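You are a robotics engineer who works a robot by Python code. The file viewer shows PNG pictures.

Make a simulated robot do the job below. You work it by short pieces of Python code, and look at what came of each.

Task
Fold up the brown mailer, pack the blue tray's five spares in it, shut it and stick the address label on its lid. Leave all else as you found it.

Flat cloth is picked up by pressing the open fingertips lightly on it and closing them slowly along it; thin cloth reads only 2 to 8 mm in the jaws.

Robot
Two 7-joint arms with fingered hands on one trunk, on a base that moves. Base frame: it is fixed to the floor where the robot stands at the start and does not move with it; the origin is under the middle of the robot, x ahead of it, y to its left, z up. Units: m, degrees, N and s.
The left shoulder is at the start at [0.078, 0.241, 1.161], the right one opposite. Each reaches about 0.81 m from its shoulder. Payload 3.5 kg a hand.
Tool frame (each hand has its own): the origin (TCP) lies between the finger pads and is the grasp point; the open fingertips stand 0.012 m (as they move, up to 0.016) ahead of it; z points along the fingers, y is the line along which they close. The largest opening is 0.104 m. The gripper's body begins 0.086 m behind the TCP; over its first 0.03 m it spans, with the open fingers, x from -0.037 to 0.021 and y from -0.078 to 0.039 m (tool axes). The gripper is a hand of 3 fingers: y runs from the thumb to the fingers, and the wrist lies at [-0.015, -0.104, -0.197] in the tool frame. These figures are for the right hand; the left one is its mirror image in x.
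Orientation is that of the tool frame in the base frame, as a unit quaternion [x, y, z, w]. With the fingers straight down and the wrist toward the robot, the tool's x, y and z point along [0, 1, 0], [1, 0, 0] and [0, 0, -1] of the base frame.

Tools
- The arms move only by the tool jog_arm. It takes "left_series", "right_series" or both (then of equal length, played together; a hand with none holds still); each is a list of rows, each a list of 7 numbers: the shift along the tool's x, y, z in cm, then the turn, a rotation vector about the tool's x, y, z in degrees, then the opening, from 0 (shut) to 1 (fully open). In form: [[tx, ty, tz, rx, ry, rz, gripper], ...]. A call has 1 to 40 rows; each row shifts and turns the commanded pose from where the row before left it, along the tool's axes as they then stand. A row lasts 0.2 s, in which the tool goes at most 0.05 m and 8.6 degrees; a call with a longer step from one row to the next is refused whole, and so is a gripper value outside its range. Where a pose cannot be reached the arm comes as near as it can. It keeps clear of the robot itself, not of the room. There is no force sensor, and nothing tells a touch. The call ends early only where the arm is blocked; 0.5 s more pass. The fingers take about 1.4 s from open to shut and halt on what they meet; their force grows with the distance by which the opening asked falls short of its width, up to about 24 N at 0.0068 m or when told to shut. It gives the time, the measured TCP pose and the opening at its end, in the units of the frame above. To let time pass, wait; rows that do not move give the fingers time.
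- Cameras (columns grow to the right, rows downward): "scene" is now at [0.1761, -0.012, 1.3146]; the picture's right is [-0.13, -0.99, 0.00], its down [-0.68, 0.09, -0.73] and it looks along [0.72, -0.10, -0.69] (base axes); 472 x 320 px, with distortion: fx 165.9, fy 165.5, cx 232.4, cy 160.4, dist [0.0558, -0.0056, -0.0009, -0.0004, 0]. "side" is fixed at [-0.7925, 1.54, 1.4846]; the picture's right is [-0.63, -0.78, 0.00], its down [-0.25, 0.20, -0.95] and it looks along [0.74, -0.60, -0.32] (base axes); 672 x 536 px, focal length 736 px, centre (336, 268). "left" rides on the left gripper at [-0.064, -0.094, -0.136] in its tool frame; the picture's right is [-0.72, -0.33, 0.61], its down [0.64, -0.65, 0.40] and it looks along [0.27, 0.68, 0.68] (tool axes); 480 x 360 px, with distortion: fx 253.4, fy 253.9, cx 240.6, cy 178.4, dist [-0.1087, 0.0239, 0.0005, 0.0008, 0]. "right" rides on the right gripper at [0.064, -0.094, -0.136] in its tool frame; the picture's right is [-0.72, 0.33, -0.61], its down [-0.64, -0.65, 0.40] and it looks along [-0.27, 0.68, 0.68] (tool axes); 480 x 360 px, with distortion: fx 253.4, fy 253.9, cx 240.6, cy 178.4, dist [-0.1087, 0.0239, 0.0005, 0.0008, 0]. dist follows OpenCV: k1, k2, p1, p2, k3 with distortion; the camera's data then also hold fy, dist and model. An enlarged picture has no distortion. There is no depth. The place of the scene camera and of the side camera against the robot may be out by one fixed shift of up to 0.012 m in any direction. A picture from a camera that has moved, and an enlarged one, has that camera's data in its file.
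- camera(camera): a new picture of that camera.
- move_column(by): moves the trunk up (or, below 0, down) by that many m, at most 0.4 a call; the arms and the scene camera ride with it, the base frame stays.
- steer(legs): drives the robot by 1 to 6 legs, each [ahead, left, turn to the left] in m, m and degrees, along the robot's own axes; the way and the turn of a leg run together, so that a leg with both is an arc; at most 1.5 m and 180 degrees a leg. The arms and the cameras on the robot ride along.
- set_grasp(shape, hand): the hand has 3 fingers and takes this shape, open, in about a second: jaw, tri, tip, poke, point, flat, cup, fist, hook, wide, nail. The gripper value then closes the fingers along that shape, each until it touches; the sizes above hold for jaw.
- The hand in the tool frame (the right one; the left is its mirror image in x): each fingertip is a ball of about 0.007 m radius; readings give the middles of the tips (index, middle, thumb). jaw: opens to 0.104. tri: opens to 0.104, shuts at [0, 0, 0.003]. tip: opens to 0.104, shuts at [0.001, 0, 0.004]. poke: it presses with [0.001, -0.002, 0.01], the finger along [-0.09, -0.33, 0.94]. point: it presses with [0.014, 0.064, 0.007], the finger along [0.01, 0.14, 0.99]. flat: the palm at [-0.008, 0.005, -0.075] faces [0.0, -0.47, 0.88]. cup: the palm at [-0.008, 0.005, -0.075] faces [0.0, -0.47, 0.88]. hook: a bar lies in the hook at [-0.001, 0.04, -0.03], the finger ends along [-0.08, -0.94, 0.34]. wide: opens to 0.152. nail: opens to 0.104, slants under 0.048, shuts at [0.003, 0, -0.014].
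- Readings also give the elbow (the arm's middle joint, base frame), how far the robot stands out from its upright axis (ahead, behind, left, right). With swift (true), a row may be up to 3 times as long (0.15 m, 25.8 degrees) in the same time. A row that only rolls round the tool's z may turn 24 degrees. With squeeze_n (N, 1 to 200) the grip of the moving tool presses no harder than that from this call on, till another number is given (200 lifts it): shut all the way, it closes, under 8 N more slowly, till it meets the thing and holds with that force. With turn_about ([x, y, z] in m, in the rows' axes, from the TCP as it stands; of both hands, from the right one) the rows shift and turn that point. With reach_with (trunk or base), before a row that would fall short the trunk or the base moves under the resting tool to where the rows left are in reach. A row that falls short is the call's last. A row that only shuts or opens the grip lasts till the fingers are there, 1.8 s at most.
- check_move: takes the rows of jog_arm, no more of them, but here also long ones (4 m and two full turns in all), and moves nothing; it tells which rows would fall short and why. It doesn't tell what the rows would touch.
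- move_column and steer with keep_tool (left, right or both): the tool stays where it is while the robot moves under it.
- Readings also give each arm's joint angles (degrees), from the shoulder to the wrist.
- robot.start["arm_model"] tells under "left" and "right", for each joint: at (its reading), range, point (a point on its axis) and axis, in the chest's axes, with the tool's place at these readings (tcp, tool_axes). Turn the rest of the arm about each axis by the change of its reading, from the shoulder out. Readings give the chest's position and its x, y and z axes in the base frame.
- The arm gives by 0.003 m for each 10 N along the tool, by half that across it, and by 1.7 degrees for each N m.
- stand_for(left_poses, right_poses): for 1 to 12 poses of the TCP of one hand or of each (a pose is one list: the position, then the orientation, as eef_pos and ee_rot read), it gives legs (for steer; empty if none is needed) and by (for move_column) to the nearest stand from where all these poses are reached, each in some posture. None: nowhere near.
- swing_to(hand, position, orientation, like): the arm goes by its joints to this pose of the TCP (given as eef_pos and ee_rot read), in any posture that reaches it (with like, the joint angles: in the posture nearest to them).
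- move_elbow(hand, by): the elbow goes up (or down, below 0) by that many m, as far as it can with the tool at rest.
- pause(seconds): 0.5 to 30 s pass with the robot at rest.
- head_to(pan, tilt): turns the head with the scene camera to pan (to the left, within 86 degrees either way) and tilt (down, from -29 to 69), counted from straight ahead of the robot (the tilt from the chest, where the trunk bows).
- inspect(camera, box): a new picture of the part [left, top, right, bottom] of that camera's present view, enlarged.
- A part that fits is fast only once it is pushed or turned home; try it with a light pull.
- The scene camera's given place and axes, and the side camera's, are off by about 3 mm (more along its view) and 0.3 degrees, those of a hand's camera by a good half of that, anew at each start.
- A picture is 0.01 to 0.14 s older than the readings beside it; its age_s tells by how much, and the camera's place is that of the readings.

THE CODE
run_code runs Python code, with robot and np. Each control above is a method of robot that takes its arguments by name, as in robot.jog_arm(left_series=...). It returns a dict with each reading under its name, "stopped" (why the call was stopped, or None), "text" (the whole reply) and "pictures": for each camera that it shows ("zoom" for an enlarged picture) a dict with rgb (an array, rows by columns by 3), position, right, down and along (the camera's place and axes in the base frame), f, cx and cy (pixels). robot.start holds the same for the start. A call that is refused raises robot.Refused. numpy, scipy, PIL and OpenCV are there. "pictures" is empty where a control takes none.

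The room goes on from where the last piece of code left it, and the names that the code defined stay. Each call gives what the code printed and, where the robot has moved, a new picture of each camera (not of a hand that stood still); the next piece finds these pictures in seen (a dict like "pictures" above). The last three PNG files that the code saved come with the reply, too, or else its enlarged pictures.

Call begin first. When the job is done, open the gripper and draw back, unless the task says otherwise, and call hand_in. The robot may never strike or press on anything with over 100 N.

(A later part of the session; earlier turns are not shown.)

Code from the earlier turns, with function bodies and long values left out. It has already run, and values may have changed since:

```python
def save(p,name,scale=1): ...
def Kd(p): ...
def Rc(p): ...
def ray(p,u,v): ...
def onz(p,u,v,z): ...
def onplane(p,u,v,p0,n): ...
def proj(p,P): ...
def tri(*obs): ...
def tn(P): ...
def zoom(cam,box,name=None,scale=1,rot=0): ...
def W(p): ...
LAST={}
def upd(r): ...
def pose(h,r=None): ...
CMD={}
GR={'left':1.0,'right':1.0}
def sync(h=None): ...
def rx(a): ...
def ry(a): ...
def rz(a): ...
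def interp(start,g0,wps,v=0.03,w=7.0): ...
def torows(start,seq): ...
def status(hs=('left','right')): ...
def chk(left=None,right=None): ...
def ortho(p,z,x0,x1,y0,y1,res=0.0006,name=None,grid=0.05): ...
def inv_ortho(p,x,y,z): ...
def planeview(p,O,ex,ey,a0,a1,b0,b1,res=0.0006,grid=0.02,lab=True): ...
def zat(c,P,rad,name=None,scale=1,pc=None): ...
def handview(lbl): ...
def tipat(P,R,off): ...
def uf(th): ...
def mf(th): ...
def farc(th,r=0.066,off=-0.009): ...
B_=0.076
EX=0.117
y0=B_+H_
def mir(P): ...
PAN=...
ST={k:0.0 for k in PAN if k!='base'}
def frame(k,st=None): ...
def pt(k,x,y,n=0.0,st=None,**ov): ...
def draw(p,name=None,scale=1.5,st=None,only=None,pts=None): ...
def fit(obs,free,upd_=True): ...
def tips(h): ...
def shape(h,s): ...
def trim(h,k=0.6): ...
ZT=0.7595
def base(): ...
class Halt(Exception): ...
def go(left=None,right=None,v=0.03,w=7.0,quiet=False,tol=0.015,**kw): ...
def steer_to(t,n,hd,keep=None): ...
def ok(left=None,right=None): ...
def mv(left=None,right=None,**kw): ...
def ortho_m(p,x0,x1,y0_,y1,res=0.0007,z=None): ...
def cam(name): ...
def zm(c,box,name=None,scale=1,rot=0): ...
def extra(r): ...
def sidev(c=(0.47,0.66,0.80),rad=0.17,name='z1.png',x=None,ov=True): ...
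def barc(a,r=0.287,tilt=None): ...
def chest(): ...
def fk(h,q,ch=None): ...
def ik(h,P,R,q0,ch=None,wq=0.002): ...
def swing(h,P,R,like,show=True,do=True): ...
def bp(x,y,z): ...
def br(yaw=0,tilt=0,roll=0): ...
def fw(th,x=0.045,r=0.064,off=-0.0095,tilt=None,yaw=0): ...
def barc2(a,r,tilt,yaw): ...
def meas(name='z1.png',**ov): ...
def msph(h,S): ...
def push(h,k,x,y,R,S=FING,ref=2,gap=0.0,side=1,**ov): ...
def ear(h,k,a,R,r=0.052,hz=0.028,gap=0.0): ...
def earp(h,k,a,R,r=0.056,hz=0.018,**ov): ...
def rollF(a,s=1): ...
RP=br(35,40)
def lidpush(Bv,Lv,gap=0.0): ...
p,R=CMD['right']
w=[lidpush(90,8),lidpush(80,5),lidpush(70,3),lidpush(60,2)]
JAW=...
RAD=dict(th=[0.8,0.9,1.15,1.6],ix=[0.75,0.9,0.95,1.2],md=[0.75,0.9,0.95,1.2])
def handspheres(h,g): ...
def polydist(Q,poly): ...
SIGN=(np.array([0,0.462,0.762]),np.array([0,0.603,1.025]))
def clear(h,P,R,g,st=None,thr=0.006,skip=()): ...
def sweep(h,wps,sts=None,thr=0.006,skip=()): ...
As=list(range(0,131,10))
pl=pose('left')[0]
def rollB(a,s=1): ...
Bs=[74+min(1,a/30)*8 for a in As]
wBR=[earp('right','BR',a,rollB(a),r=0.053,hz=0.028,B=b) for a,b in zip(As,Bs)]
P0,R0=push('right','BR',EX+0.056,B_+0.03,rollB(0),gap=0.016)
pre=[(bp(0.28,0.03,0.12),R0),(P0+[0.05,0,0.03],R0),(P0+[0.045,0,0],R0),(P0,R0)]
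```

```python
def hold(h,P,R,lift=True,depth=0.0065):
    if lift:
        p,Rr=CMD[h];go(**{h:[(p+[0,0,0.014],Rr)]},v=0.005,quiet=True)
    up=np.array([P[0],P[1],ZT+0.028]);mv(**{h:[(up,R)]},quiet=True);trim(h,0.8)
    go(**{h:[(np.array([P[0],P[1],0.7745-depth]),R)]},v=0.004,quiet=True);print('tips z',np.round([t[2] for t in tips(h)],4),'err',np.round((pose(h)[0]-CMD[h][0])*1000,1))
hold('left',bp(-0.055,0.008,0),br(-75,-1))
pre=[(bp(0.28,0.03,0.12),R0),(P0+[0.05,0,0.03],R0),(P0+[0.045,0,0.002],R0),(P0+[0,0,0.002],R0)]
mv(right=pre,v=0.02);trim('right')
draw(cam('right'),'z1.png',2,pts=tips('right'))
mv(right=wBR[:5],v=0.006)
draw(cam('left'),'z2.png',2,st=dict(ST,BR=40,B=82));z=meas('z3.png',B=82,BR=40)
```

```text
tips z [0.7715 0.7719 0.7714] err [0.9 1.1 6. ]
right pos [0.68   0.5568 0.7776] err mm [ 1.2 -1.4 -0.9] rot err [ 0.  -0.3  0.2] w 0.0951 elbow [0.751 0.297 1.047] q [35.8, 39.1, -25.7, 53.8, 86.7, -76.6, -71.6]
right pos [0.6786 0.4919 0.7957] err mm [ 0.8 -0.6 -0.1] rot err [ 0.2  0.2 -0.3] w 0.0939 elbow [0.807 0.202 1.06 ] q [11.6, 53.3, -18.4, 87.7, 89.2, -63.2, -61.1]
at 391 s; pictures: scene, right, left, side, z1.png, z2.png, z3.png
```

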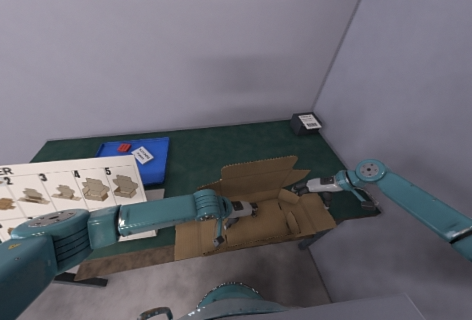

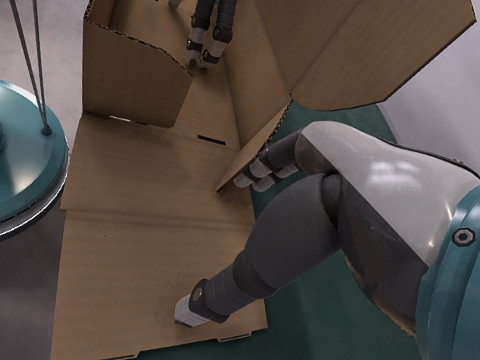

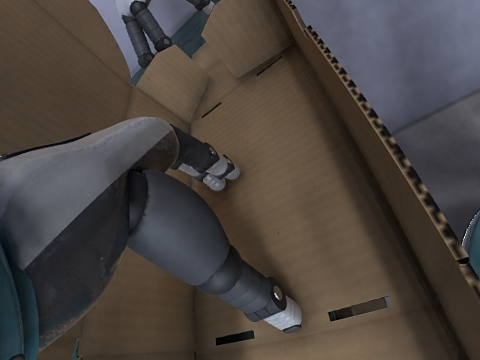

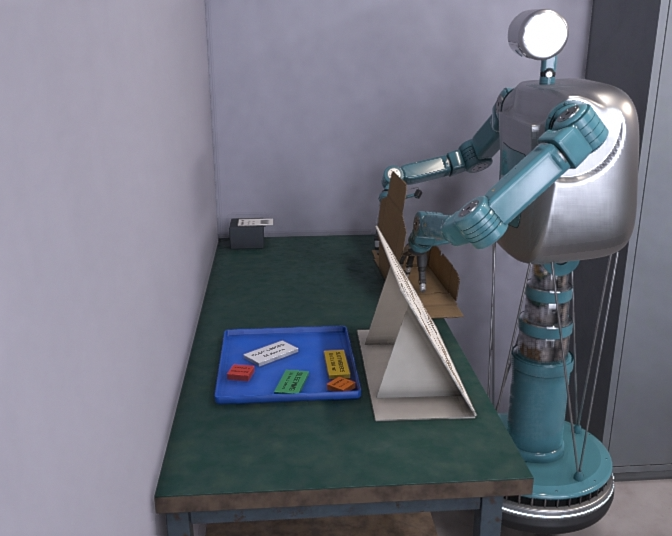

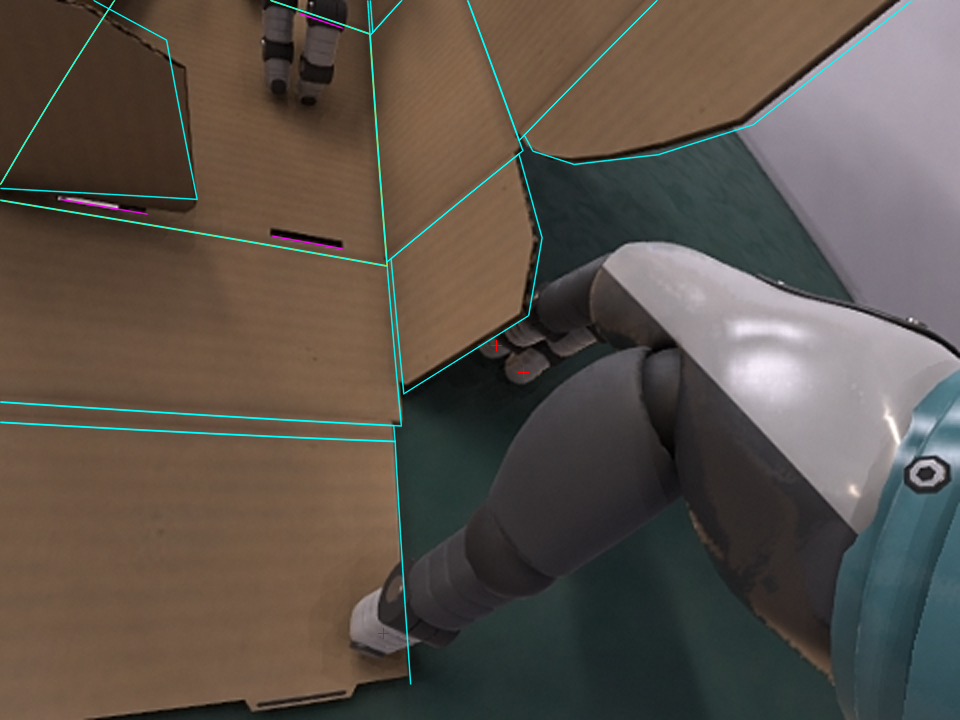

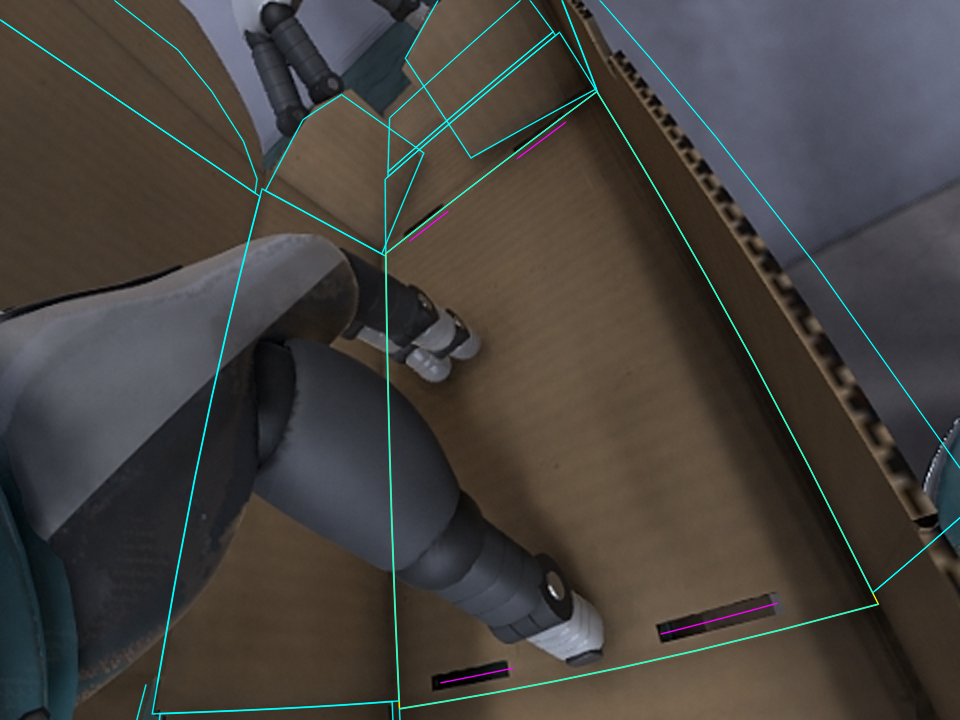

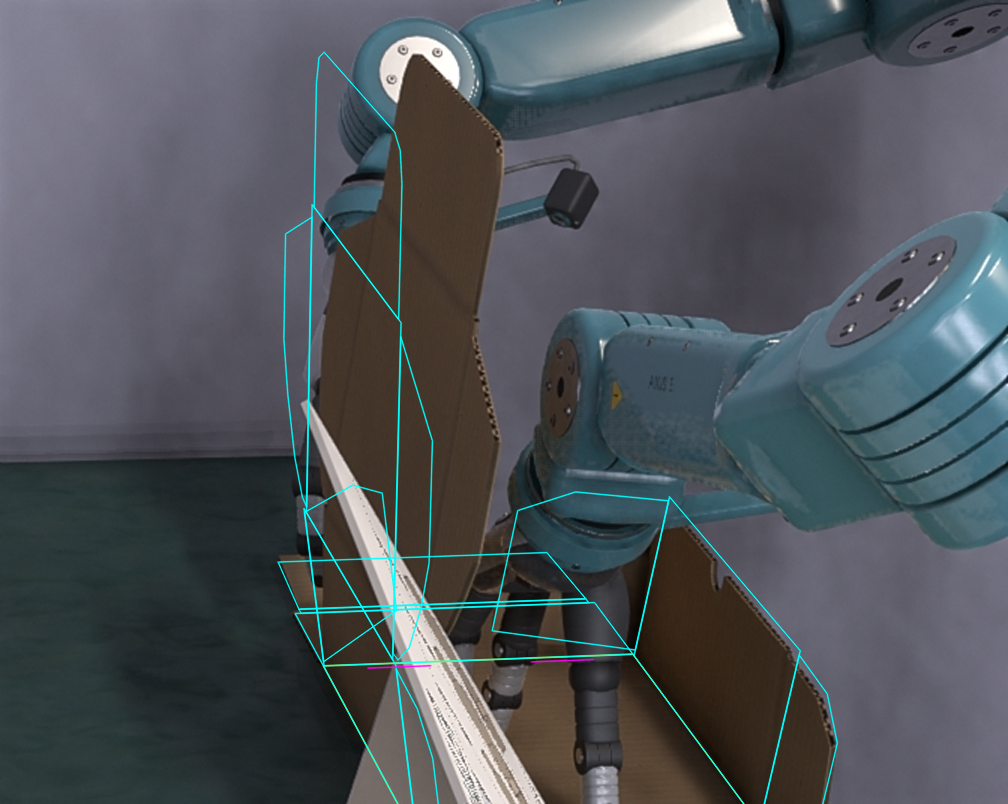

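```python
ST.update(F=84,FR=92,B=88,L=9)
As2=list(range(50,133,10))+[134]
wBR=[earp('right','BR',a,rollB(a),r=0.053,hz=0.028) for a in As2]
sweep('right',wBR,[dict(BR=a) for a in As2],thr=0.006)
mv(right=wBR,v=0.007)
draw(cam('left'),'z1.png',2,st=dict(ST,BR=134))
mv(right=[earp('right','BR',a,br(58),r=0.053,hz=0.028) for a in range(120,69,-10)]+[(bp(0.23,-0.02,0.05),br(58))],v=0.012)
ST['BR']=92
draw(cam('right'),'z2.png',2);z=meas('z3.png')
```

```text
{'BR': 50} {'BR': (-0.1, 'ix1')}
{'BR': 60} {'BR': (0.0, 'ix0')}
{'BR': 70} {'BR': (-0.0, 'ix0')}
{'BR': 80} {'BR': (-0.0, 'ix0')}
{'BR': 90} {'BR': (-0.0, 'ix0')}
{'BR': 100} {'BR': (0.0, 'ix0')}
{'BR': 110} {'BR': (0.2, 'md1')}
{'BR': 120} {'BR': (0.0, 'md1')}
{'BR': 130} {'BR': (-0.1, 'md1')}
{'BR': 134} {'BR': (-0.2, 'md1')}
right pos [0.6011 0.4566 0.7956] err mm [-0.7  0.3  0.9] rot err [ 0.   0.  -0.2] w 0.0953 elbow [0.807 0.165 1.051] q [1.2, 53.1, -20.3, 108.9, 71.1, -52.5, -42.8]
right pos [0.6922 0.4446 0.8104] err mm [ 0.  -1.3  0.9] rot err [ 0.   0.  -0.2] w 0.0953 elbow [0.842 0.144 1.1  ] q [-8.4, 63.1, -9.1, 102.4, 91.0, -50.9, -60.6]
at 401 s; pictures: scene, right, side, z1.png, z2.png, z3.png
```

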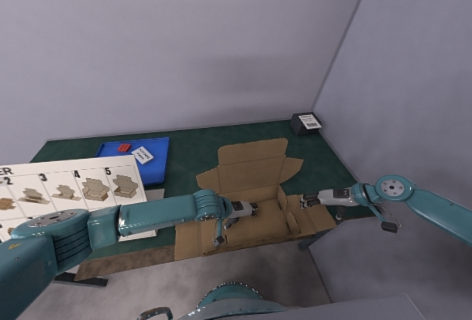

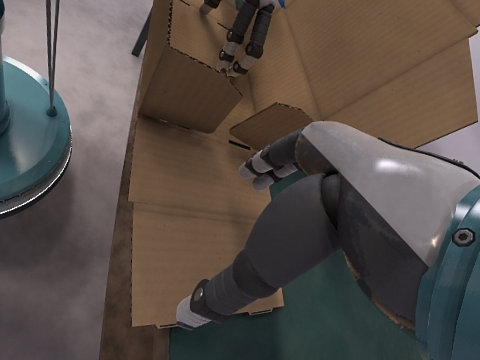

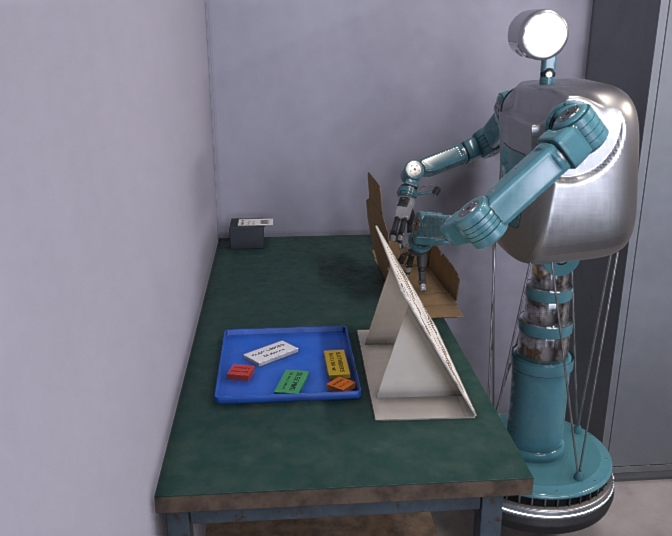

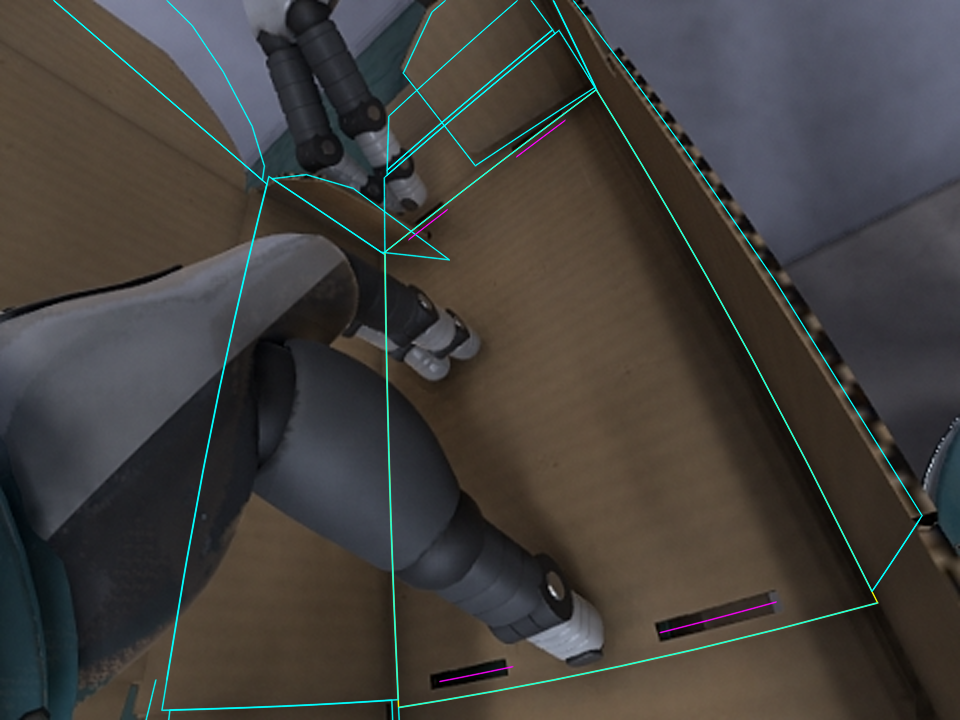

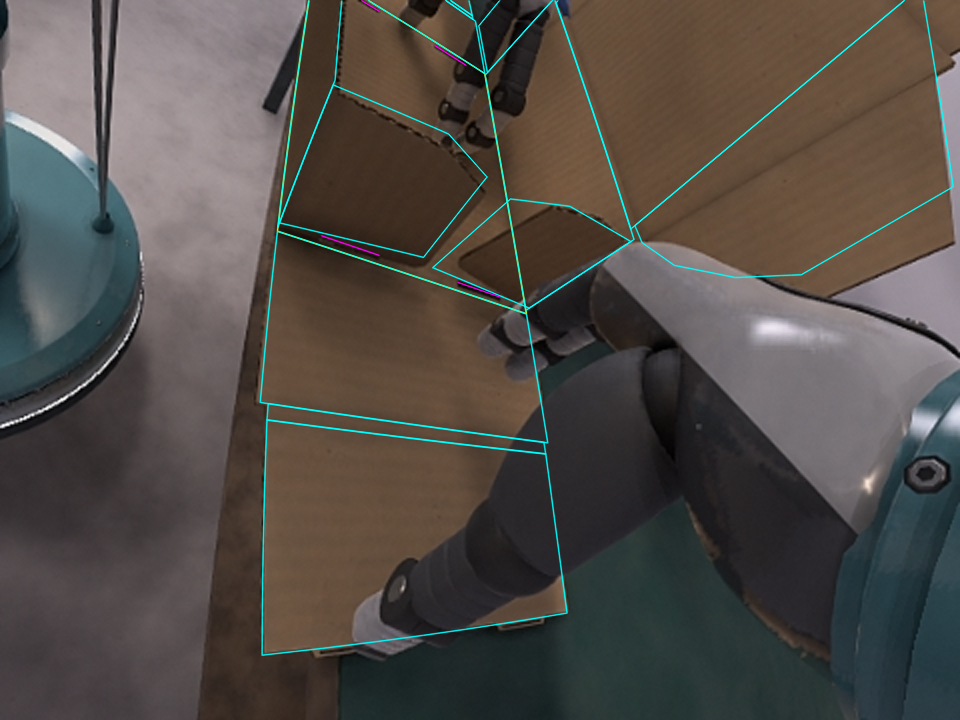

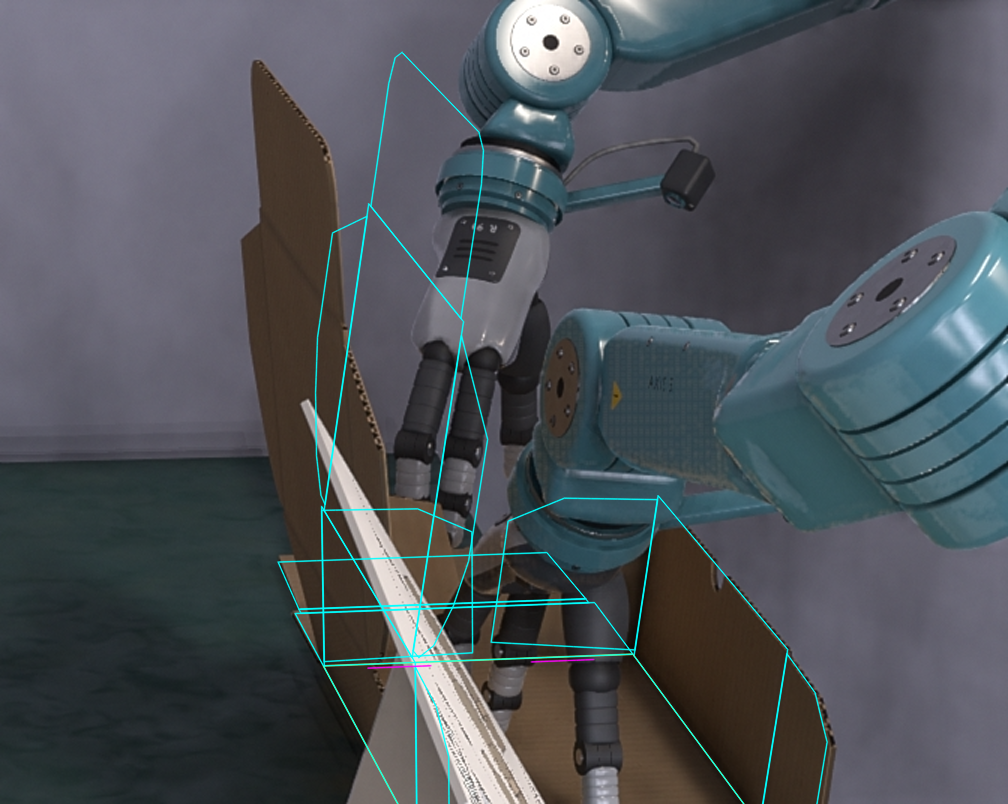

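```python
ST.update(B=75,L=9,BR=90,FR=90,F=83)
p,R=CMD['left']
wl=[(p+[0,0,0.02],R,None,0.007),(bp(-0.09,0.0,0.08),br(-70)),(bp(-0.22,-0.03,0.12),br(-55))]
sweep('left',wl);mv(left=wl,quiet=True);trim('left',0.9)
wr=[(bp(0.22,-0.02,0.115),br(65)),(bp(0.03,0.004,0.115),br(75,-1)),(bp(0.03,0.004,0.04),br(75,-1))]
sweep('right',wr);mv(right=wr,quiet=True)
hold('right',bp(0.03,0.004,0),br(75,-1),lift=False)
R_=cam('right');draw(R_,'z1.png',2);draw(cam('left'),'z2.png',2)
def rollB(a,s=1,yw=58): return br(yw*s,0,14*s*max(0.0,1-a/70))
Bs=[78+min(1,a/30)*8 for a in As]
wBL=[earp('left','BL',a,rollB(a,-1,52),r=0.053,hz=0.028,B=b) for a,b in zip(As,Bs)]
sweep('left',wBL,[dict(BL=a,B=b) for a,b in zip(As,Bs)],thr=0.015,skip=('L1','L2','L3'))
```

```text
sweep left {'base': (2.5, 'md0', 0), 'table': (6.0, 'md0', 0)}
sweep right {}
tips z [0.7701 0.7709 0.7714] err [-1.6  0.5  4.8]
{'BL': 0, 'B': 78} {'BL': (-6.9, 'ix2')}
{'BL': 10, 'B': 81} {'BL': (-4.6, 'ix2')}
{'BL': 20, 'B': 83} {'BL': (-2.5, 'ix1')}
{'BL': 30, 'B': 86} {'BL': (-1.4, 'ix1')}
{'BL': 40, 'B': 86} {'BL': (-1.0, 'ix1')}
{'BL': 50, 'B': 86} {'BL': (-1.0, 'ix1')}
{'BL': 60, 'B': 86} {'BL': (-0.6, 'ix1')}
{'BL': 70, 'B': 86} {'BL': (-0.1, 'ix1')}
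{'BL': 80, 'B': 86} {'BL': (-0.0, 'ix0')}
{'BL': 90, 'B': 86} {'BL': (-0.0, 'ix0')}
{'BL': 100, 'B': 86} {'BL': (0.0, 'ix0')}
{'BL': 110, 'B': 86} {'BL': (0.3, 'md1')}
{'BL': 120, 'B': 86} {'BL': (0.1, 'md1')}
{'BL': 130, 'B': 86} {'BL': (-0.0, 'md1')}
at 413 s; pictures: scene, right, left, side, z1.png, z2.png
```

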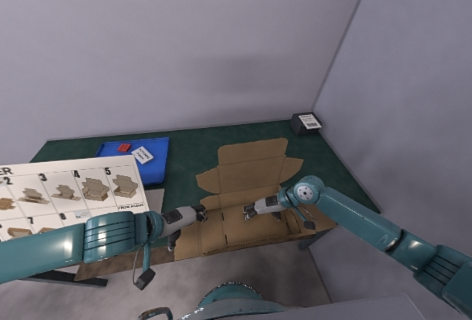

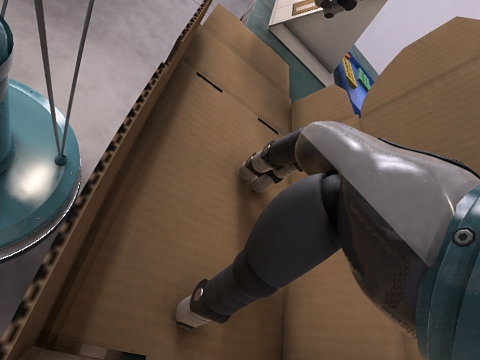

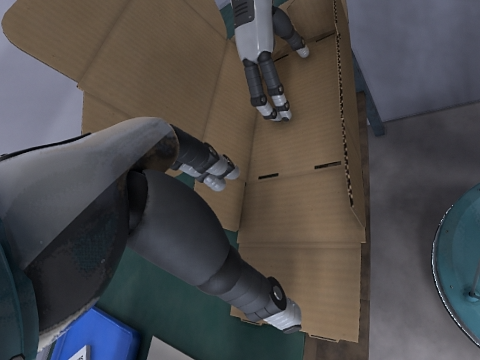

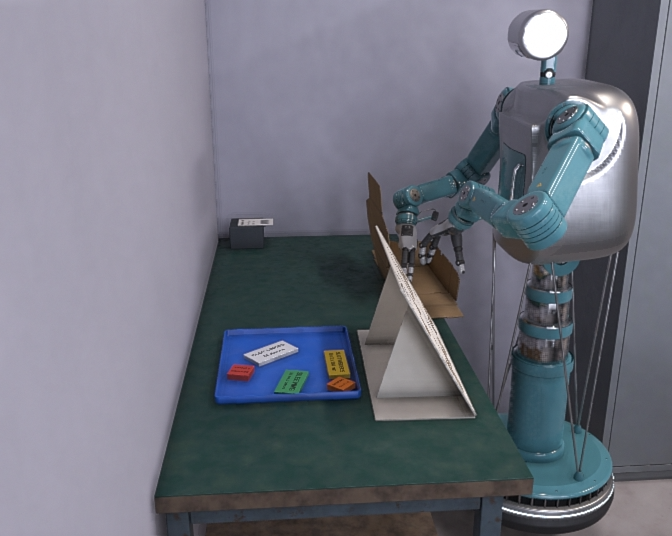

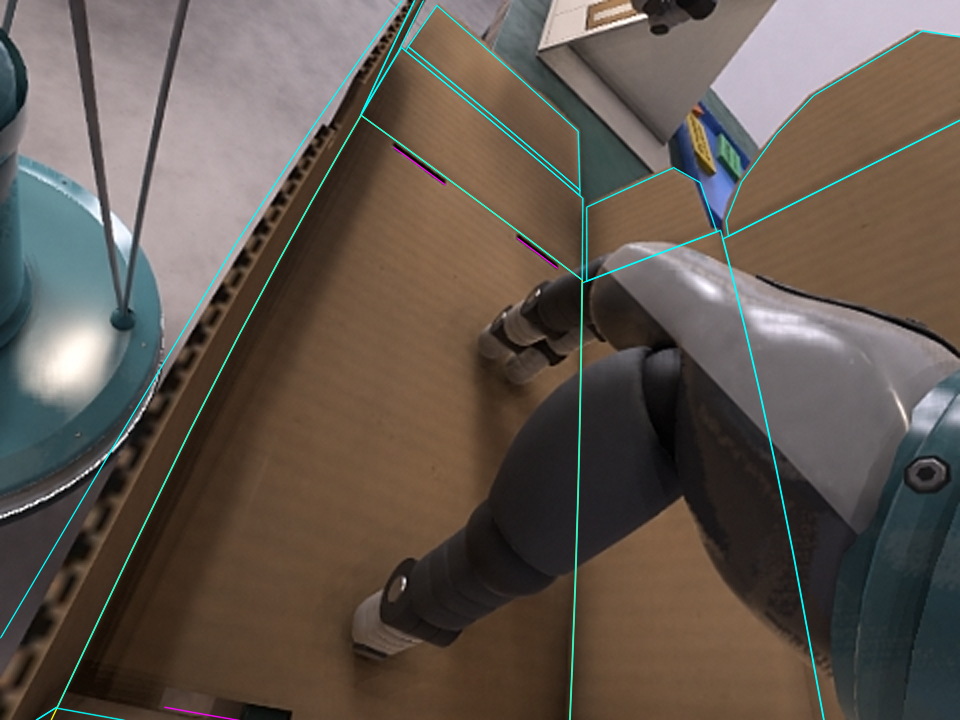

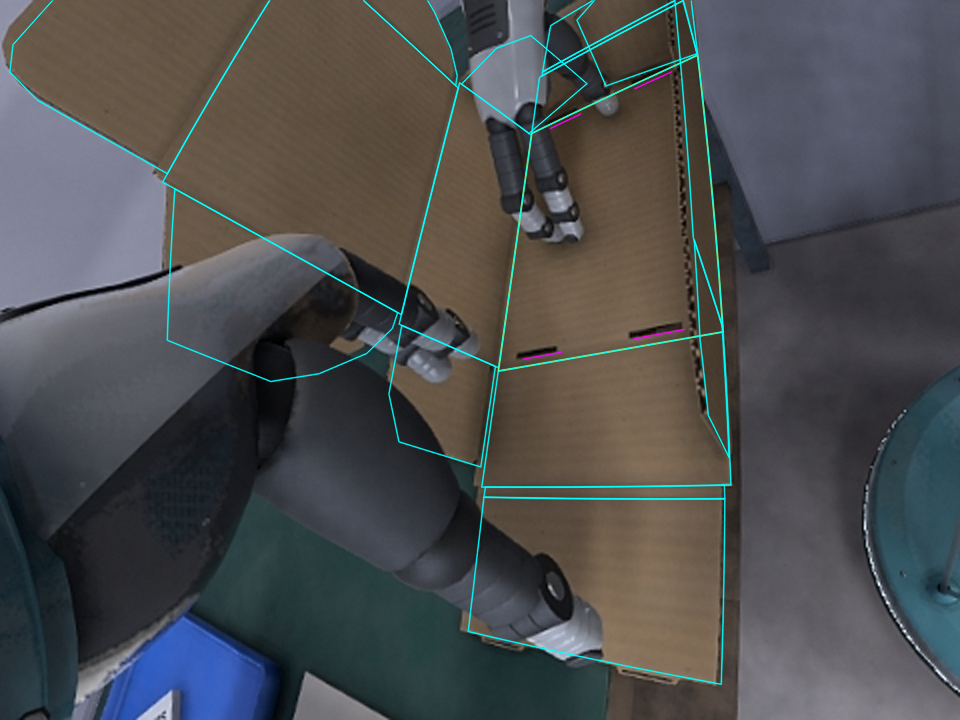

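```python
ST['F']=85
P0,R0=push('left','BL',-(EX+0.056),B_+0.03,rollB(0,-1,52),gap=0.016)
Ra=br(-45,0,-4)
def fingat(h,P,R): return tipat(P,R,[0.0025 if h=='left' else -0.0025,0.0585,0.0035])
pre=[(fingat('left',bp(-0.218,0.03,0.06),Ra),Ra),(fingat('left',bp(-0.218,0.118,0.03),Ra),Ra),(P0+[0,0,0.002],R0)]
sweep('left',pre,thr=0.02);ok(left=pre+wBL)
```

```text
sweep left {'BL': (7.7, 'ix2', 21), 'sign': (-1.8, 'wrist', 22), 'L3': (13.7, 'th0', 22), 'table': (13.1, 'md0', 22)}
at 415 s; pictures: scene, side
```

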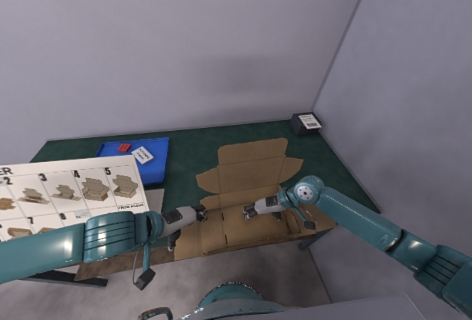

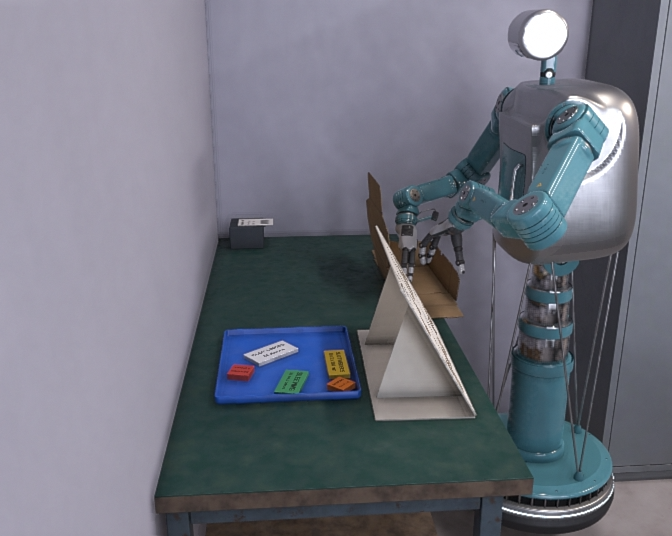

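```python
for yw,ro,tl in [(52,8,0),(45,8,0),(40,8,0),(45,5,0),(40,10,-4),(45,8,-4)]:
    R=br(-yw,tl,-ro);P,_=push('left','BL',-(EX+0.056),B_+0.03,R,gap=0.013)
    print(yw,ro,tl,clear('left',P,R,1.0,thr=0.03))
```

```text
52 8 0 {'BL': (np.float64(2.7), 'ix2'), 'LL': (np.float64(17.2), 'palm'), 'L3': (np.float64(11.9), 'th0'), 'table': (np.float64(12.4), 'md0'), 'sign': (np.float64(17.2), 'wrist')}
45 8 0 {'BL': (np.float64(1.8), 'ix2'), 'LL': (np.float64(15.4), 'palm'), 'L3': (np.float64(11.9), 'th0'), 'table': (np.float64(12.4), 'md0')}
40 8 0 {'BL': (np.float64(1.2), 'ix2'), 'LL': (np.float64(14.2), 'palm'), 'L3': (np.float64(11.9), 'th0'), 'table': (np.float64(12.4), 'md0')}
45 5 0 {'BL': (np.float64(0.9), 'ix2'), 'LL': (np.float64(13.3), 'palm'), 'L3': (np.float64(11.6), 'th0'), 'table': (np.float64(12.6), 'md0')}
40 10 -4 {'BL': (np.float64(2.9), 'ix2'), 'LL': (np.float64(10.3), 'palm'), 'L3': (np.float64(20.6), 'th0'), 'table': (np.float64(12.4), 'md0')}
45 8 -4 {'BL': (np.float64(2.8), 'ix2'), 'LL': (np.float64(9.6), 'palm'), 'L3': (np.float64(20.4), 'th0'), 'table': (np.float64(12.6), 'md0')}
at 415 s; pictures: none, as the robot has not moved
```

```python
def rollBL(a): return br(-46-min(12,a/5),0,-9*min(1,max(0,(80-a)/45)))
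R0=rollBL(0);P0,_=push('left','BL',-(EX+0.056),B_+0.03,R0,gap=0.016)
Ra=br(-42,0,-3)
pre=[(fingat('left',bp(-0.218,0.03,0.06),Ra),Ra),(fingat('left',bp(-0.218,0.12,0.03),Ra),Ra),(P0+[0,0,0.002],R0)]
Bs=[80+min(1,a/30)*9 for a in As]
wBL=[earp('left','BL',a,rollBL(a),r=0.053,hz=0.028,B=b) for a,b in zip(As,Bs)]
w_=sweep('left',pre,thr=0.025)
sweep('left',wBL[:7],[dict(BL=a,B=b) for a,b in zip(As,Bs)],thr=0.012,skip=('L1','L2','L3'))
mv(left=pre,v=0.015);trim('left')
mv(left=wBL[:5],v=0.006)
draw(cam('right'),'z1.png',2,st=dict(ST,BL=40,B=89));
```

```text
sweep left {'BL': (5.0, 'ix2', 21), 'L3': (13.2, 'th0', 21), 'table': (13.5, 'md0', 21), 'sign': (23.0, 'cuff', 18), 'LL': (15.5, 'palm', 21)}
{'BL': 0, 'B': 80} {'BL': (-8.9, 'ix2')}
{'BL': 10, 'B': 83} {'BL': (-5.6, 'ix2')}
{'BL': 20, 'B': 86} {'BL': (-2.3, 'ix1')}
{'BL': 30, 'B': 89} {'BL': (-0.5, 'ix1')}
{'BL': 40, 'B': 89} {'BL': (-0.0, 'ix0')}
{'BL': 50, 'B': 89} {'BL': (0.0, 'ix0')}
{'BL': 60, 'B': 89} {'BL': (0.0, 'ix0')}
left pos [0.2426 0.5254 0.7883] err mm [-1.7  0.   2.1] rot err [-0.3  0.4  0.1] w 0.1028 elbow [-0.082  0.345  1.081] q [55.8, 40.4, -87.6, 99.0, 46.5, -35.4, 28.7]
left pos [0.2471 0.4661 0.7942] err mm [1.1 0.7 0.5] rot err [-0.1  0.   0.4] w 0.1019 elbow [-0.104  0.325  1.081] q [52.7, 44.9, -88.9, 110.2, 41.1, -37.2, 27.7]
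at 424 s; pictures: scene, left, side, z1.png
```

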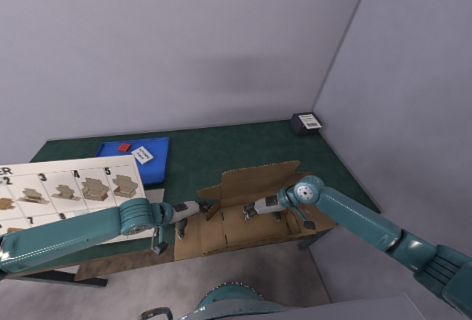

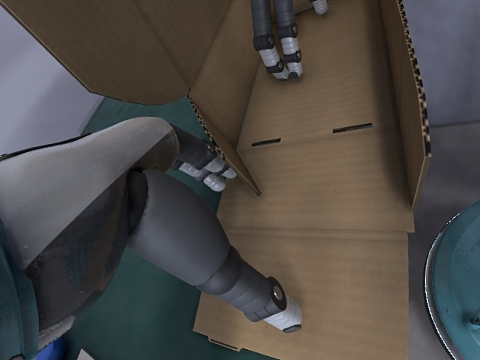

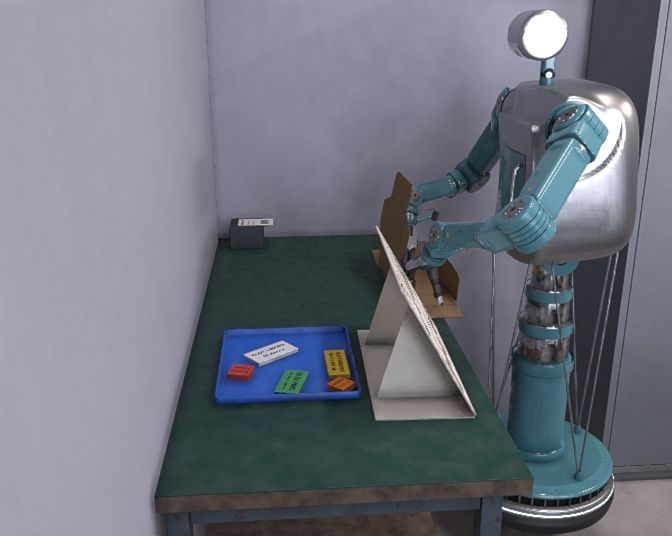

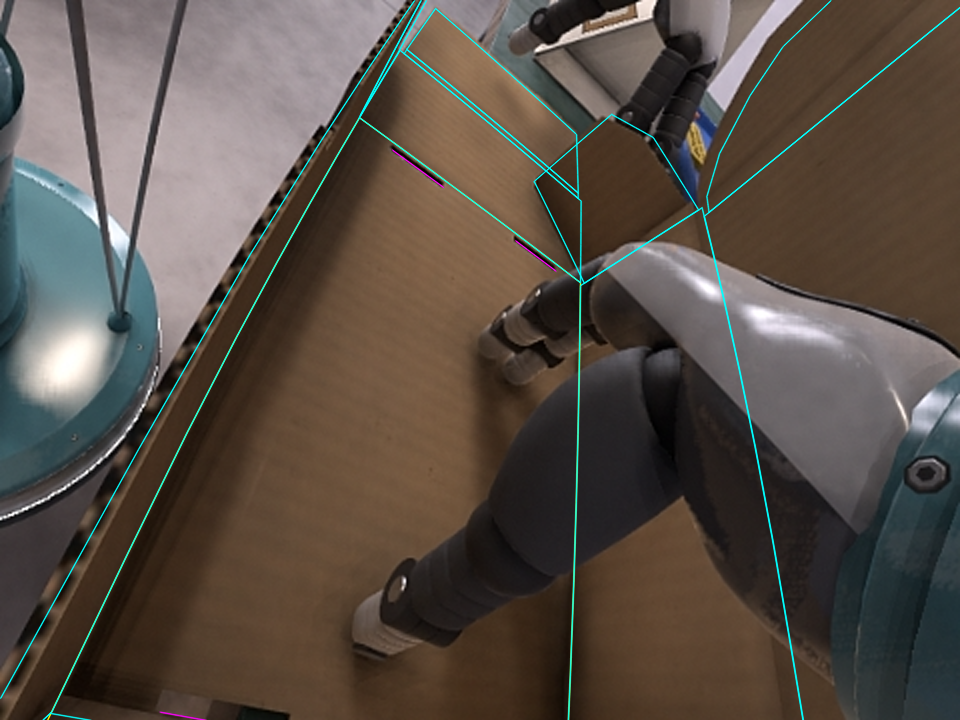

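```python
ST.update(B=90,L=10,F=83)
wBL=[earp('left','BL',a,rollBL(a),r=0.053,hz=0.028) for a in As2]
mv(left=wBL,v=0.007)
draw(cam('right'),'z1.png',1.5,st=dict(ST,BL=134))
mv(left=[earp('left','BL',a,br(-58),r=0.053,hz=0.028) for a in range(120,69,-10)]+[(bp(-0.22,-0.01,0.05),br(-62))],v=0.012)
ST.update(BL=90,B=78)
R0=rollF(0,-1);P0,_=push('left','FL',-(EX+0.054),-(B_+0.019),R0,gap=0.012)
pre=[(bp(-0.24,-0.02,0.11),br(-60)),(P0+[0,-0.02,0.10],R0),(P0,R0)]
wFL=[earp('left','FL',a,rollF(a,-1),r=0.053,hz=0.019+0.007*min(1,a/90),F=83+min(1,a/30)*6) for a in list(range(0,131,10))+[133]]
sweep('left',pre,thr=0.01);ok(left=pre+wFL)
draw(cam('left'),'z2.png',2);
```

```text
left pos [0.3225 0.4417 0.7928] err mm [ 1.  -0.6 -0.2] rot err [0.2 0.2 0.4] w 0.1028 elbow [-0.041  0.336  1.039] q [48.3, 31.2, -88.4, 111.5, 23.2, -52.1, 35.3]
left pos [0.2425 0.4344 0.8117] err mm [ 0.3 -1.2  2.2] rot err [-0.1  0.   0.1] w 0.1023 elbow [-0.112  0.315  1.086] q [51.7, 47.3, -89.9, 120.0, 31.8, -43.8, 26.0]
sweep left {}
20 rows: left hand would fall short: row 2, 3, 4, 5, 6 (row 2: joint 4 at its end (1 is at the shoulder); short by 0.014 m and 2.0 degrees; another posture of the arm reaches the last pose; with reach_with the robot looks for a place from which the rows are in reach)
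at 434 s; pictures: scene, left, side, z1.png, z2.png
```

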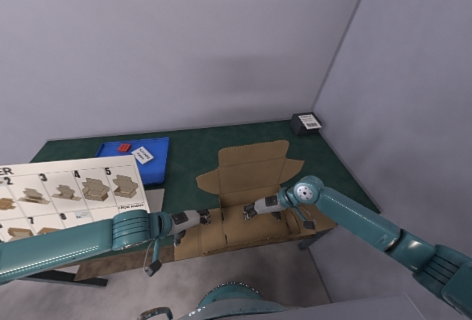

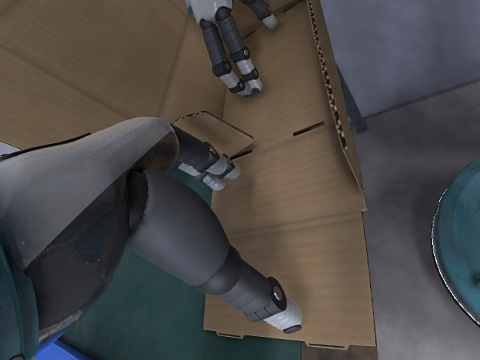

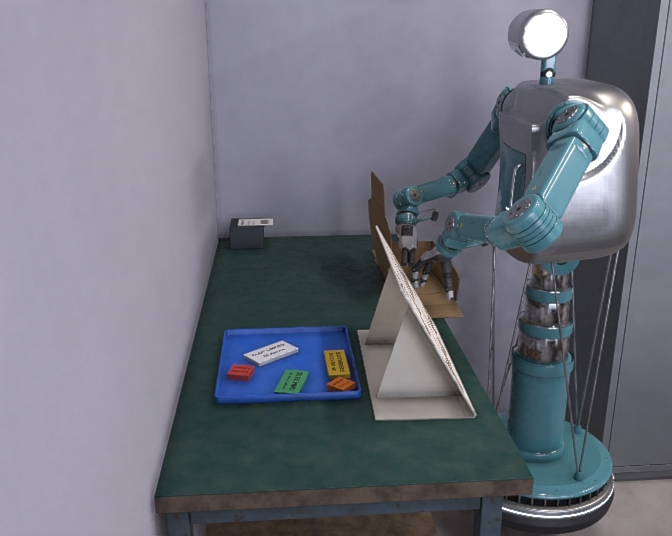

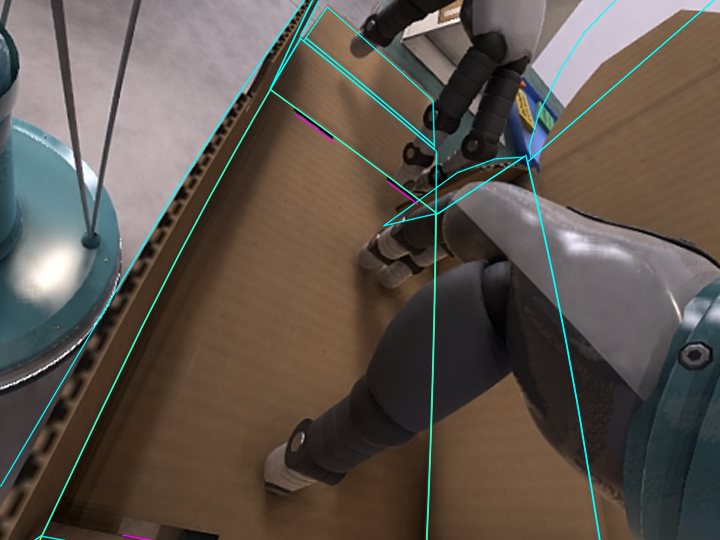

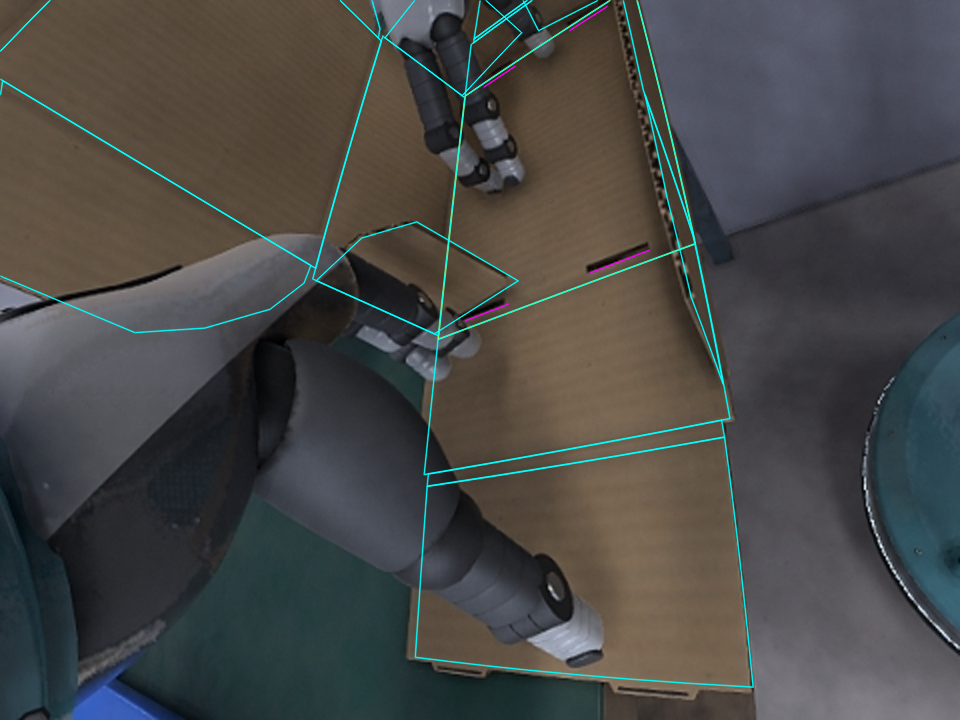

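```python
steer_to(0.345,0.04,0,'both')
upd(robot.move_column(by=0.03,keep_tool='both'));print(LAST['stopped'],extra(LAST),chest()[0]);sync();status()
hold('right',bp(0.03,0.004,0),br(75,-1))
pre=[(bp(-0.25,-0.02,0.10),br(-60)),(fingat('left',bp(-0.22,-0.10,0.07),R0),R0),(P0+[-0.03,0,0.01],R0),(P0,R0)]
sweep('left',pre,thr=0.01)
mv(left=pre,v=0.02) if ok(left=pre+wFL) else None
trim('left')
```

```text
base [ 0.3477  0.0385 -0.1   ] None []
None [] [0.3476 0.068  1.2729]
left pos [0.2429 0.4356 0.8107] err mm [0. 0. 0.] rot err [0. 0. 0.] w 0.1023 elbow [-0.078  0.277  1.123] q [57.2, 43.3, -94.3, 102.9, 45.7, -32.5, 14.4]
right pos [0.489  0.4617 0.7744] err mm [0. 0. 0.] rot err [0. 0. 0.] w 0.0948 elbow [0.719 0.207 1.026] q [26.0, 29.6, -40.6, 83.1, 67.4, -59.3, -57.9]
tips z [0.771  0.7707 0.7717] err [-2.   2.7  5.4]
sweep left {'FL': (9.4, 'md1', 23)}
left pos [0.2473 0.306  0.7808] err mm [-0.9  0.2  1.5] rot err [ 0.  -0.1  0.1] w 0.1023 elbow [-0.082  0.183  1.054] q [28.5, 43.9, -91.9, 121.5, -14.6, -56.3, 38.5]
at 447 s; pictures: scene, left, side
```

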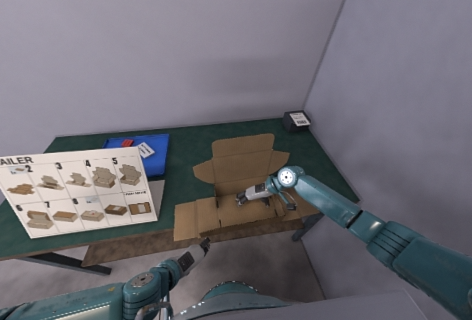

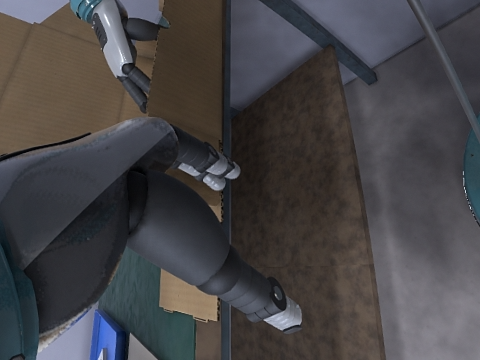

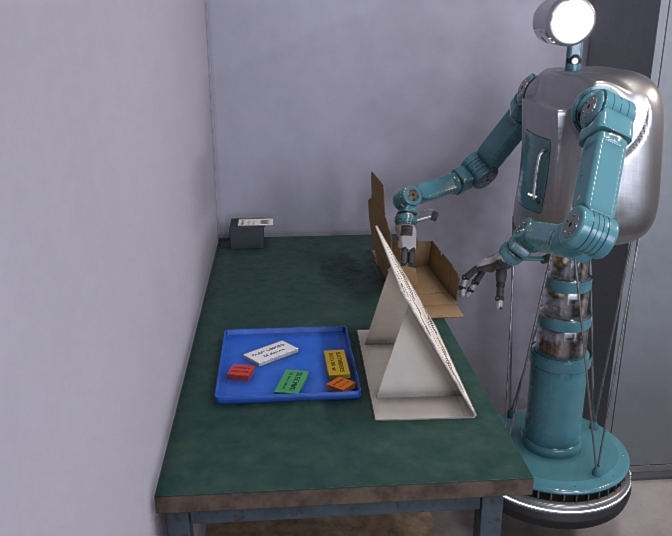

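```python
mv(left=wFL[:5],v=0.006)
draw(cam('right'),'z1.png',1.5,st=dict(ST,FL=40,F=90))
e=np.linalg.norm(pose('left')[0]-CMD['left'][0]);assert e<0.0045
mv(left=wFL[5:],v=0.007)
draw(cam('right'),'z2.png',1.5,st=dict(ST,FL=133,F=85))
mv(left=[earp('left','FL',a,rollF(a,-1),r=0.053,hz=0.028,F=86) for a in range(120,69,-10)]+[(bp(-0.23,-0.05,0.07),br(-60))],v=0.012)
ST.update(FL=90,F=83)
draw(cam('left'),'z3.png',2);
```

```text
left pos [0.2479 0.3584 0.7862] err mm [-0.4 -0.3 -0.7] rot err [0.4 0.2 0.1] w 0.1032 elbow [-0.083  0.22   1.072] q [38.3, 44.1, -90.5, 117.1, 2.1, -48.8, 35.1]
left pos [0.3208 0.3933 0.7892] err mm [ 0.2  1.  -2.4] rot err [0.4 0.1 0.1] w 0.1016 elbow [-0.026  0.269  1.063] q [45.9, 31.4, -90.7, 105.8, 17.5, -47.2, 32.9]
left pos [0.2348 0.3967 0.829 ] err mm [ 0.8  1.5 -0.5] rot err [0.3 0.2 0. ] w 0.101 elbow [-0.106  0.251  1.127] q [53.3, 49.2, -92.0, 114.8, 34.9, -37.8, 24.1]
at 460 s; pictures: scene, left, side, z1.png, z2.png, z3.png
```

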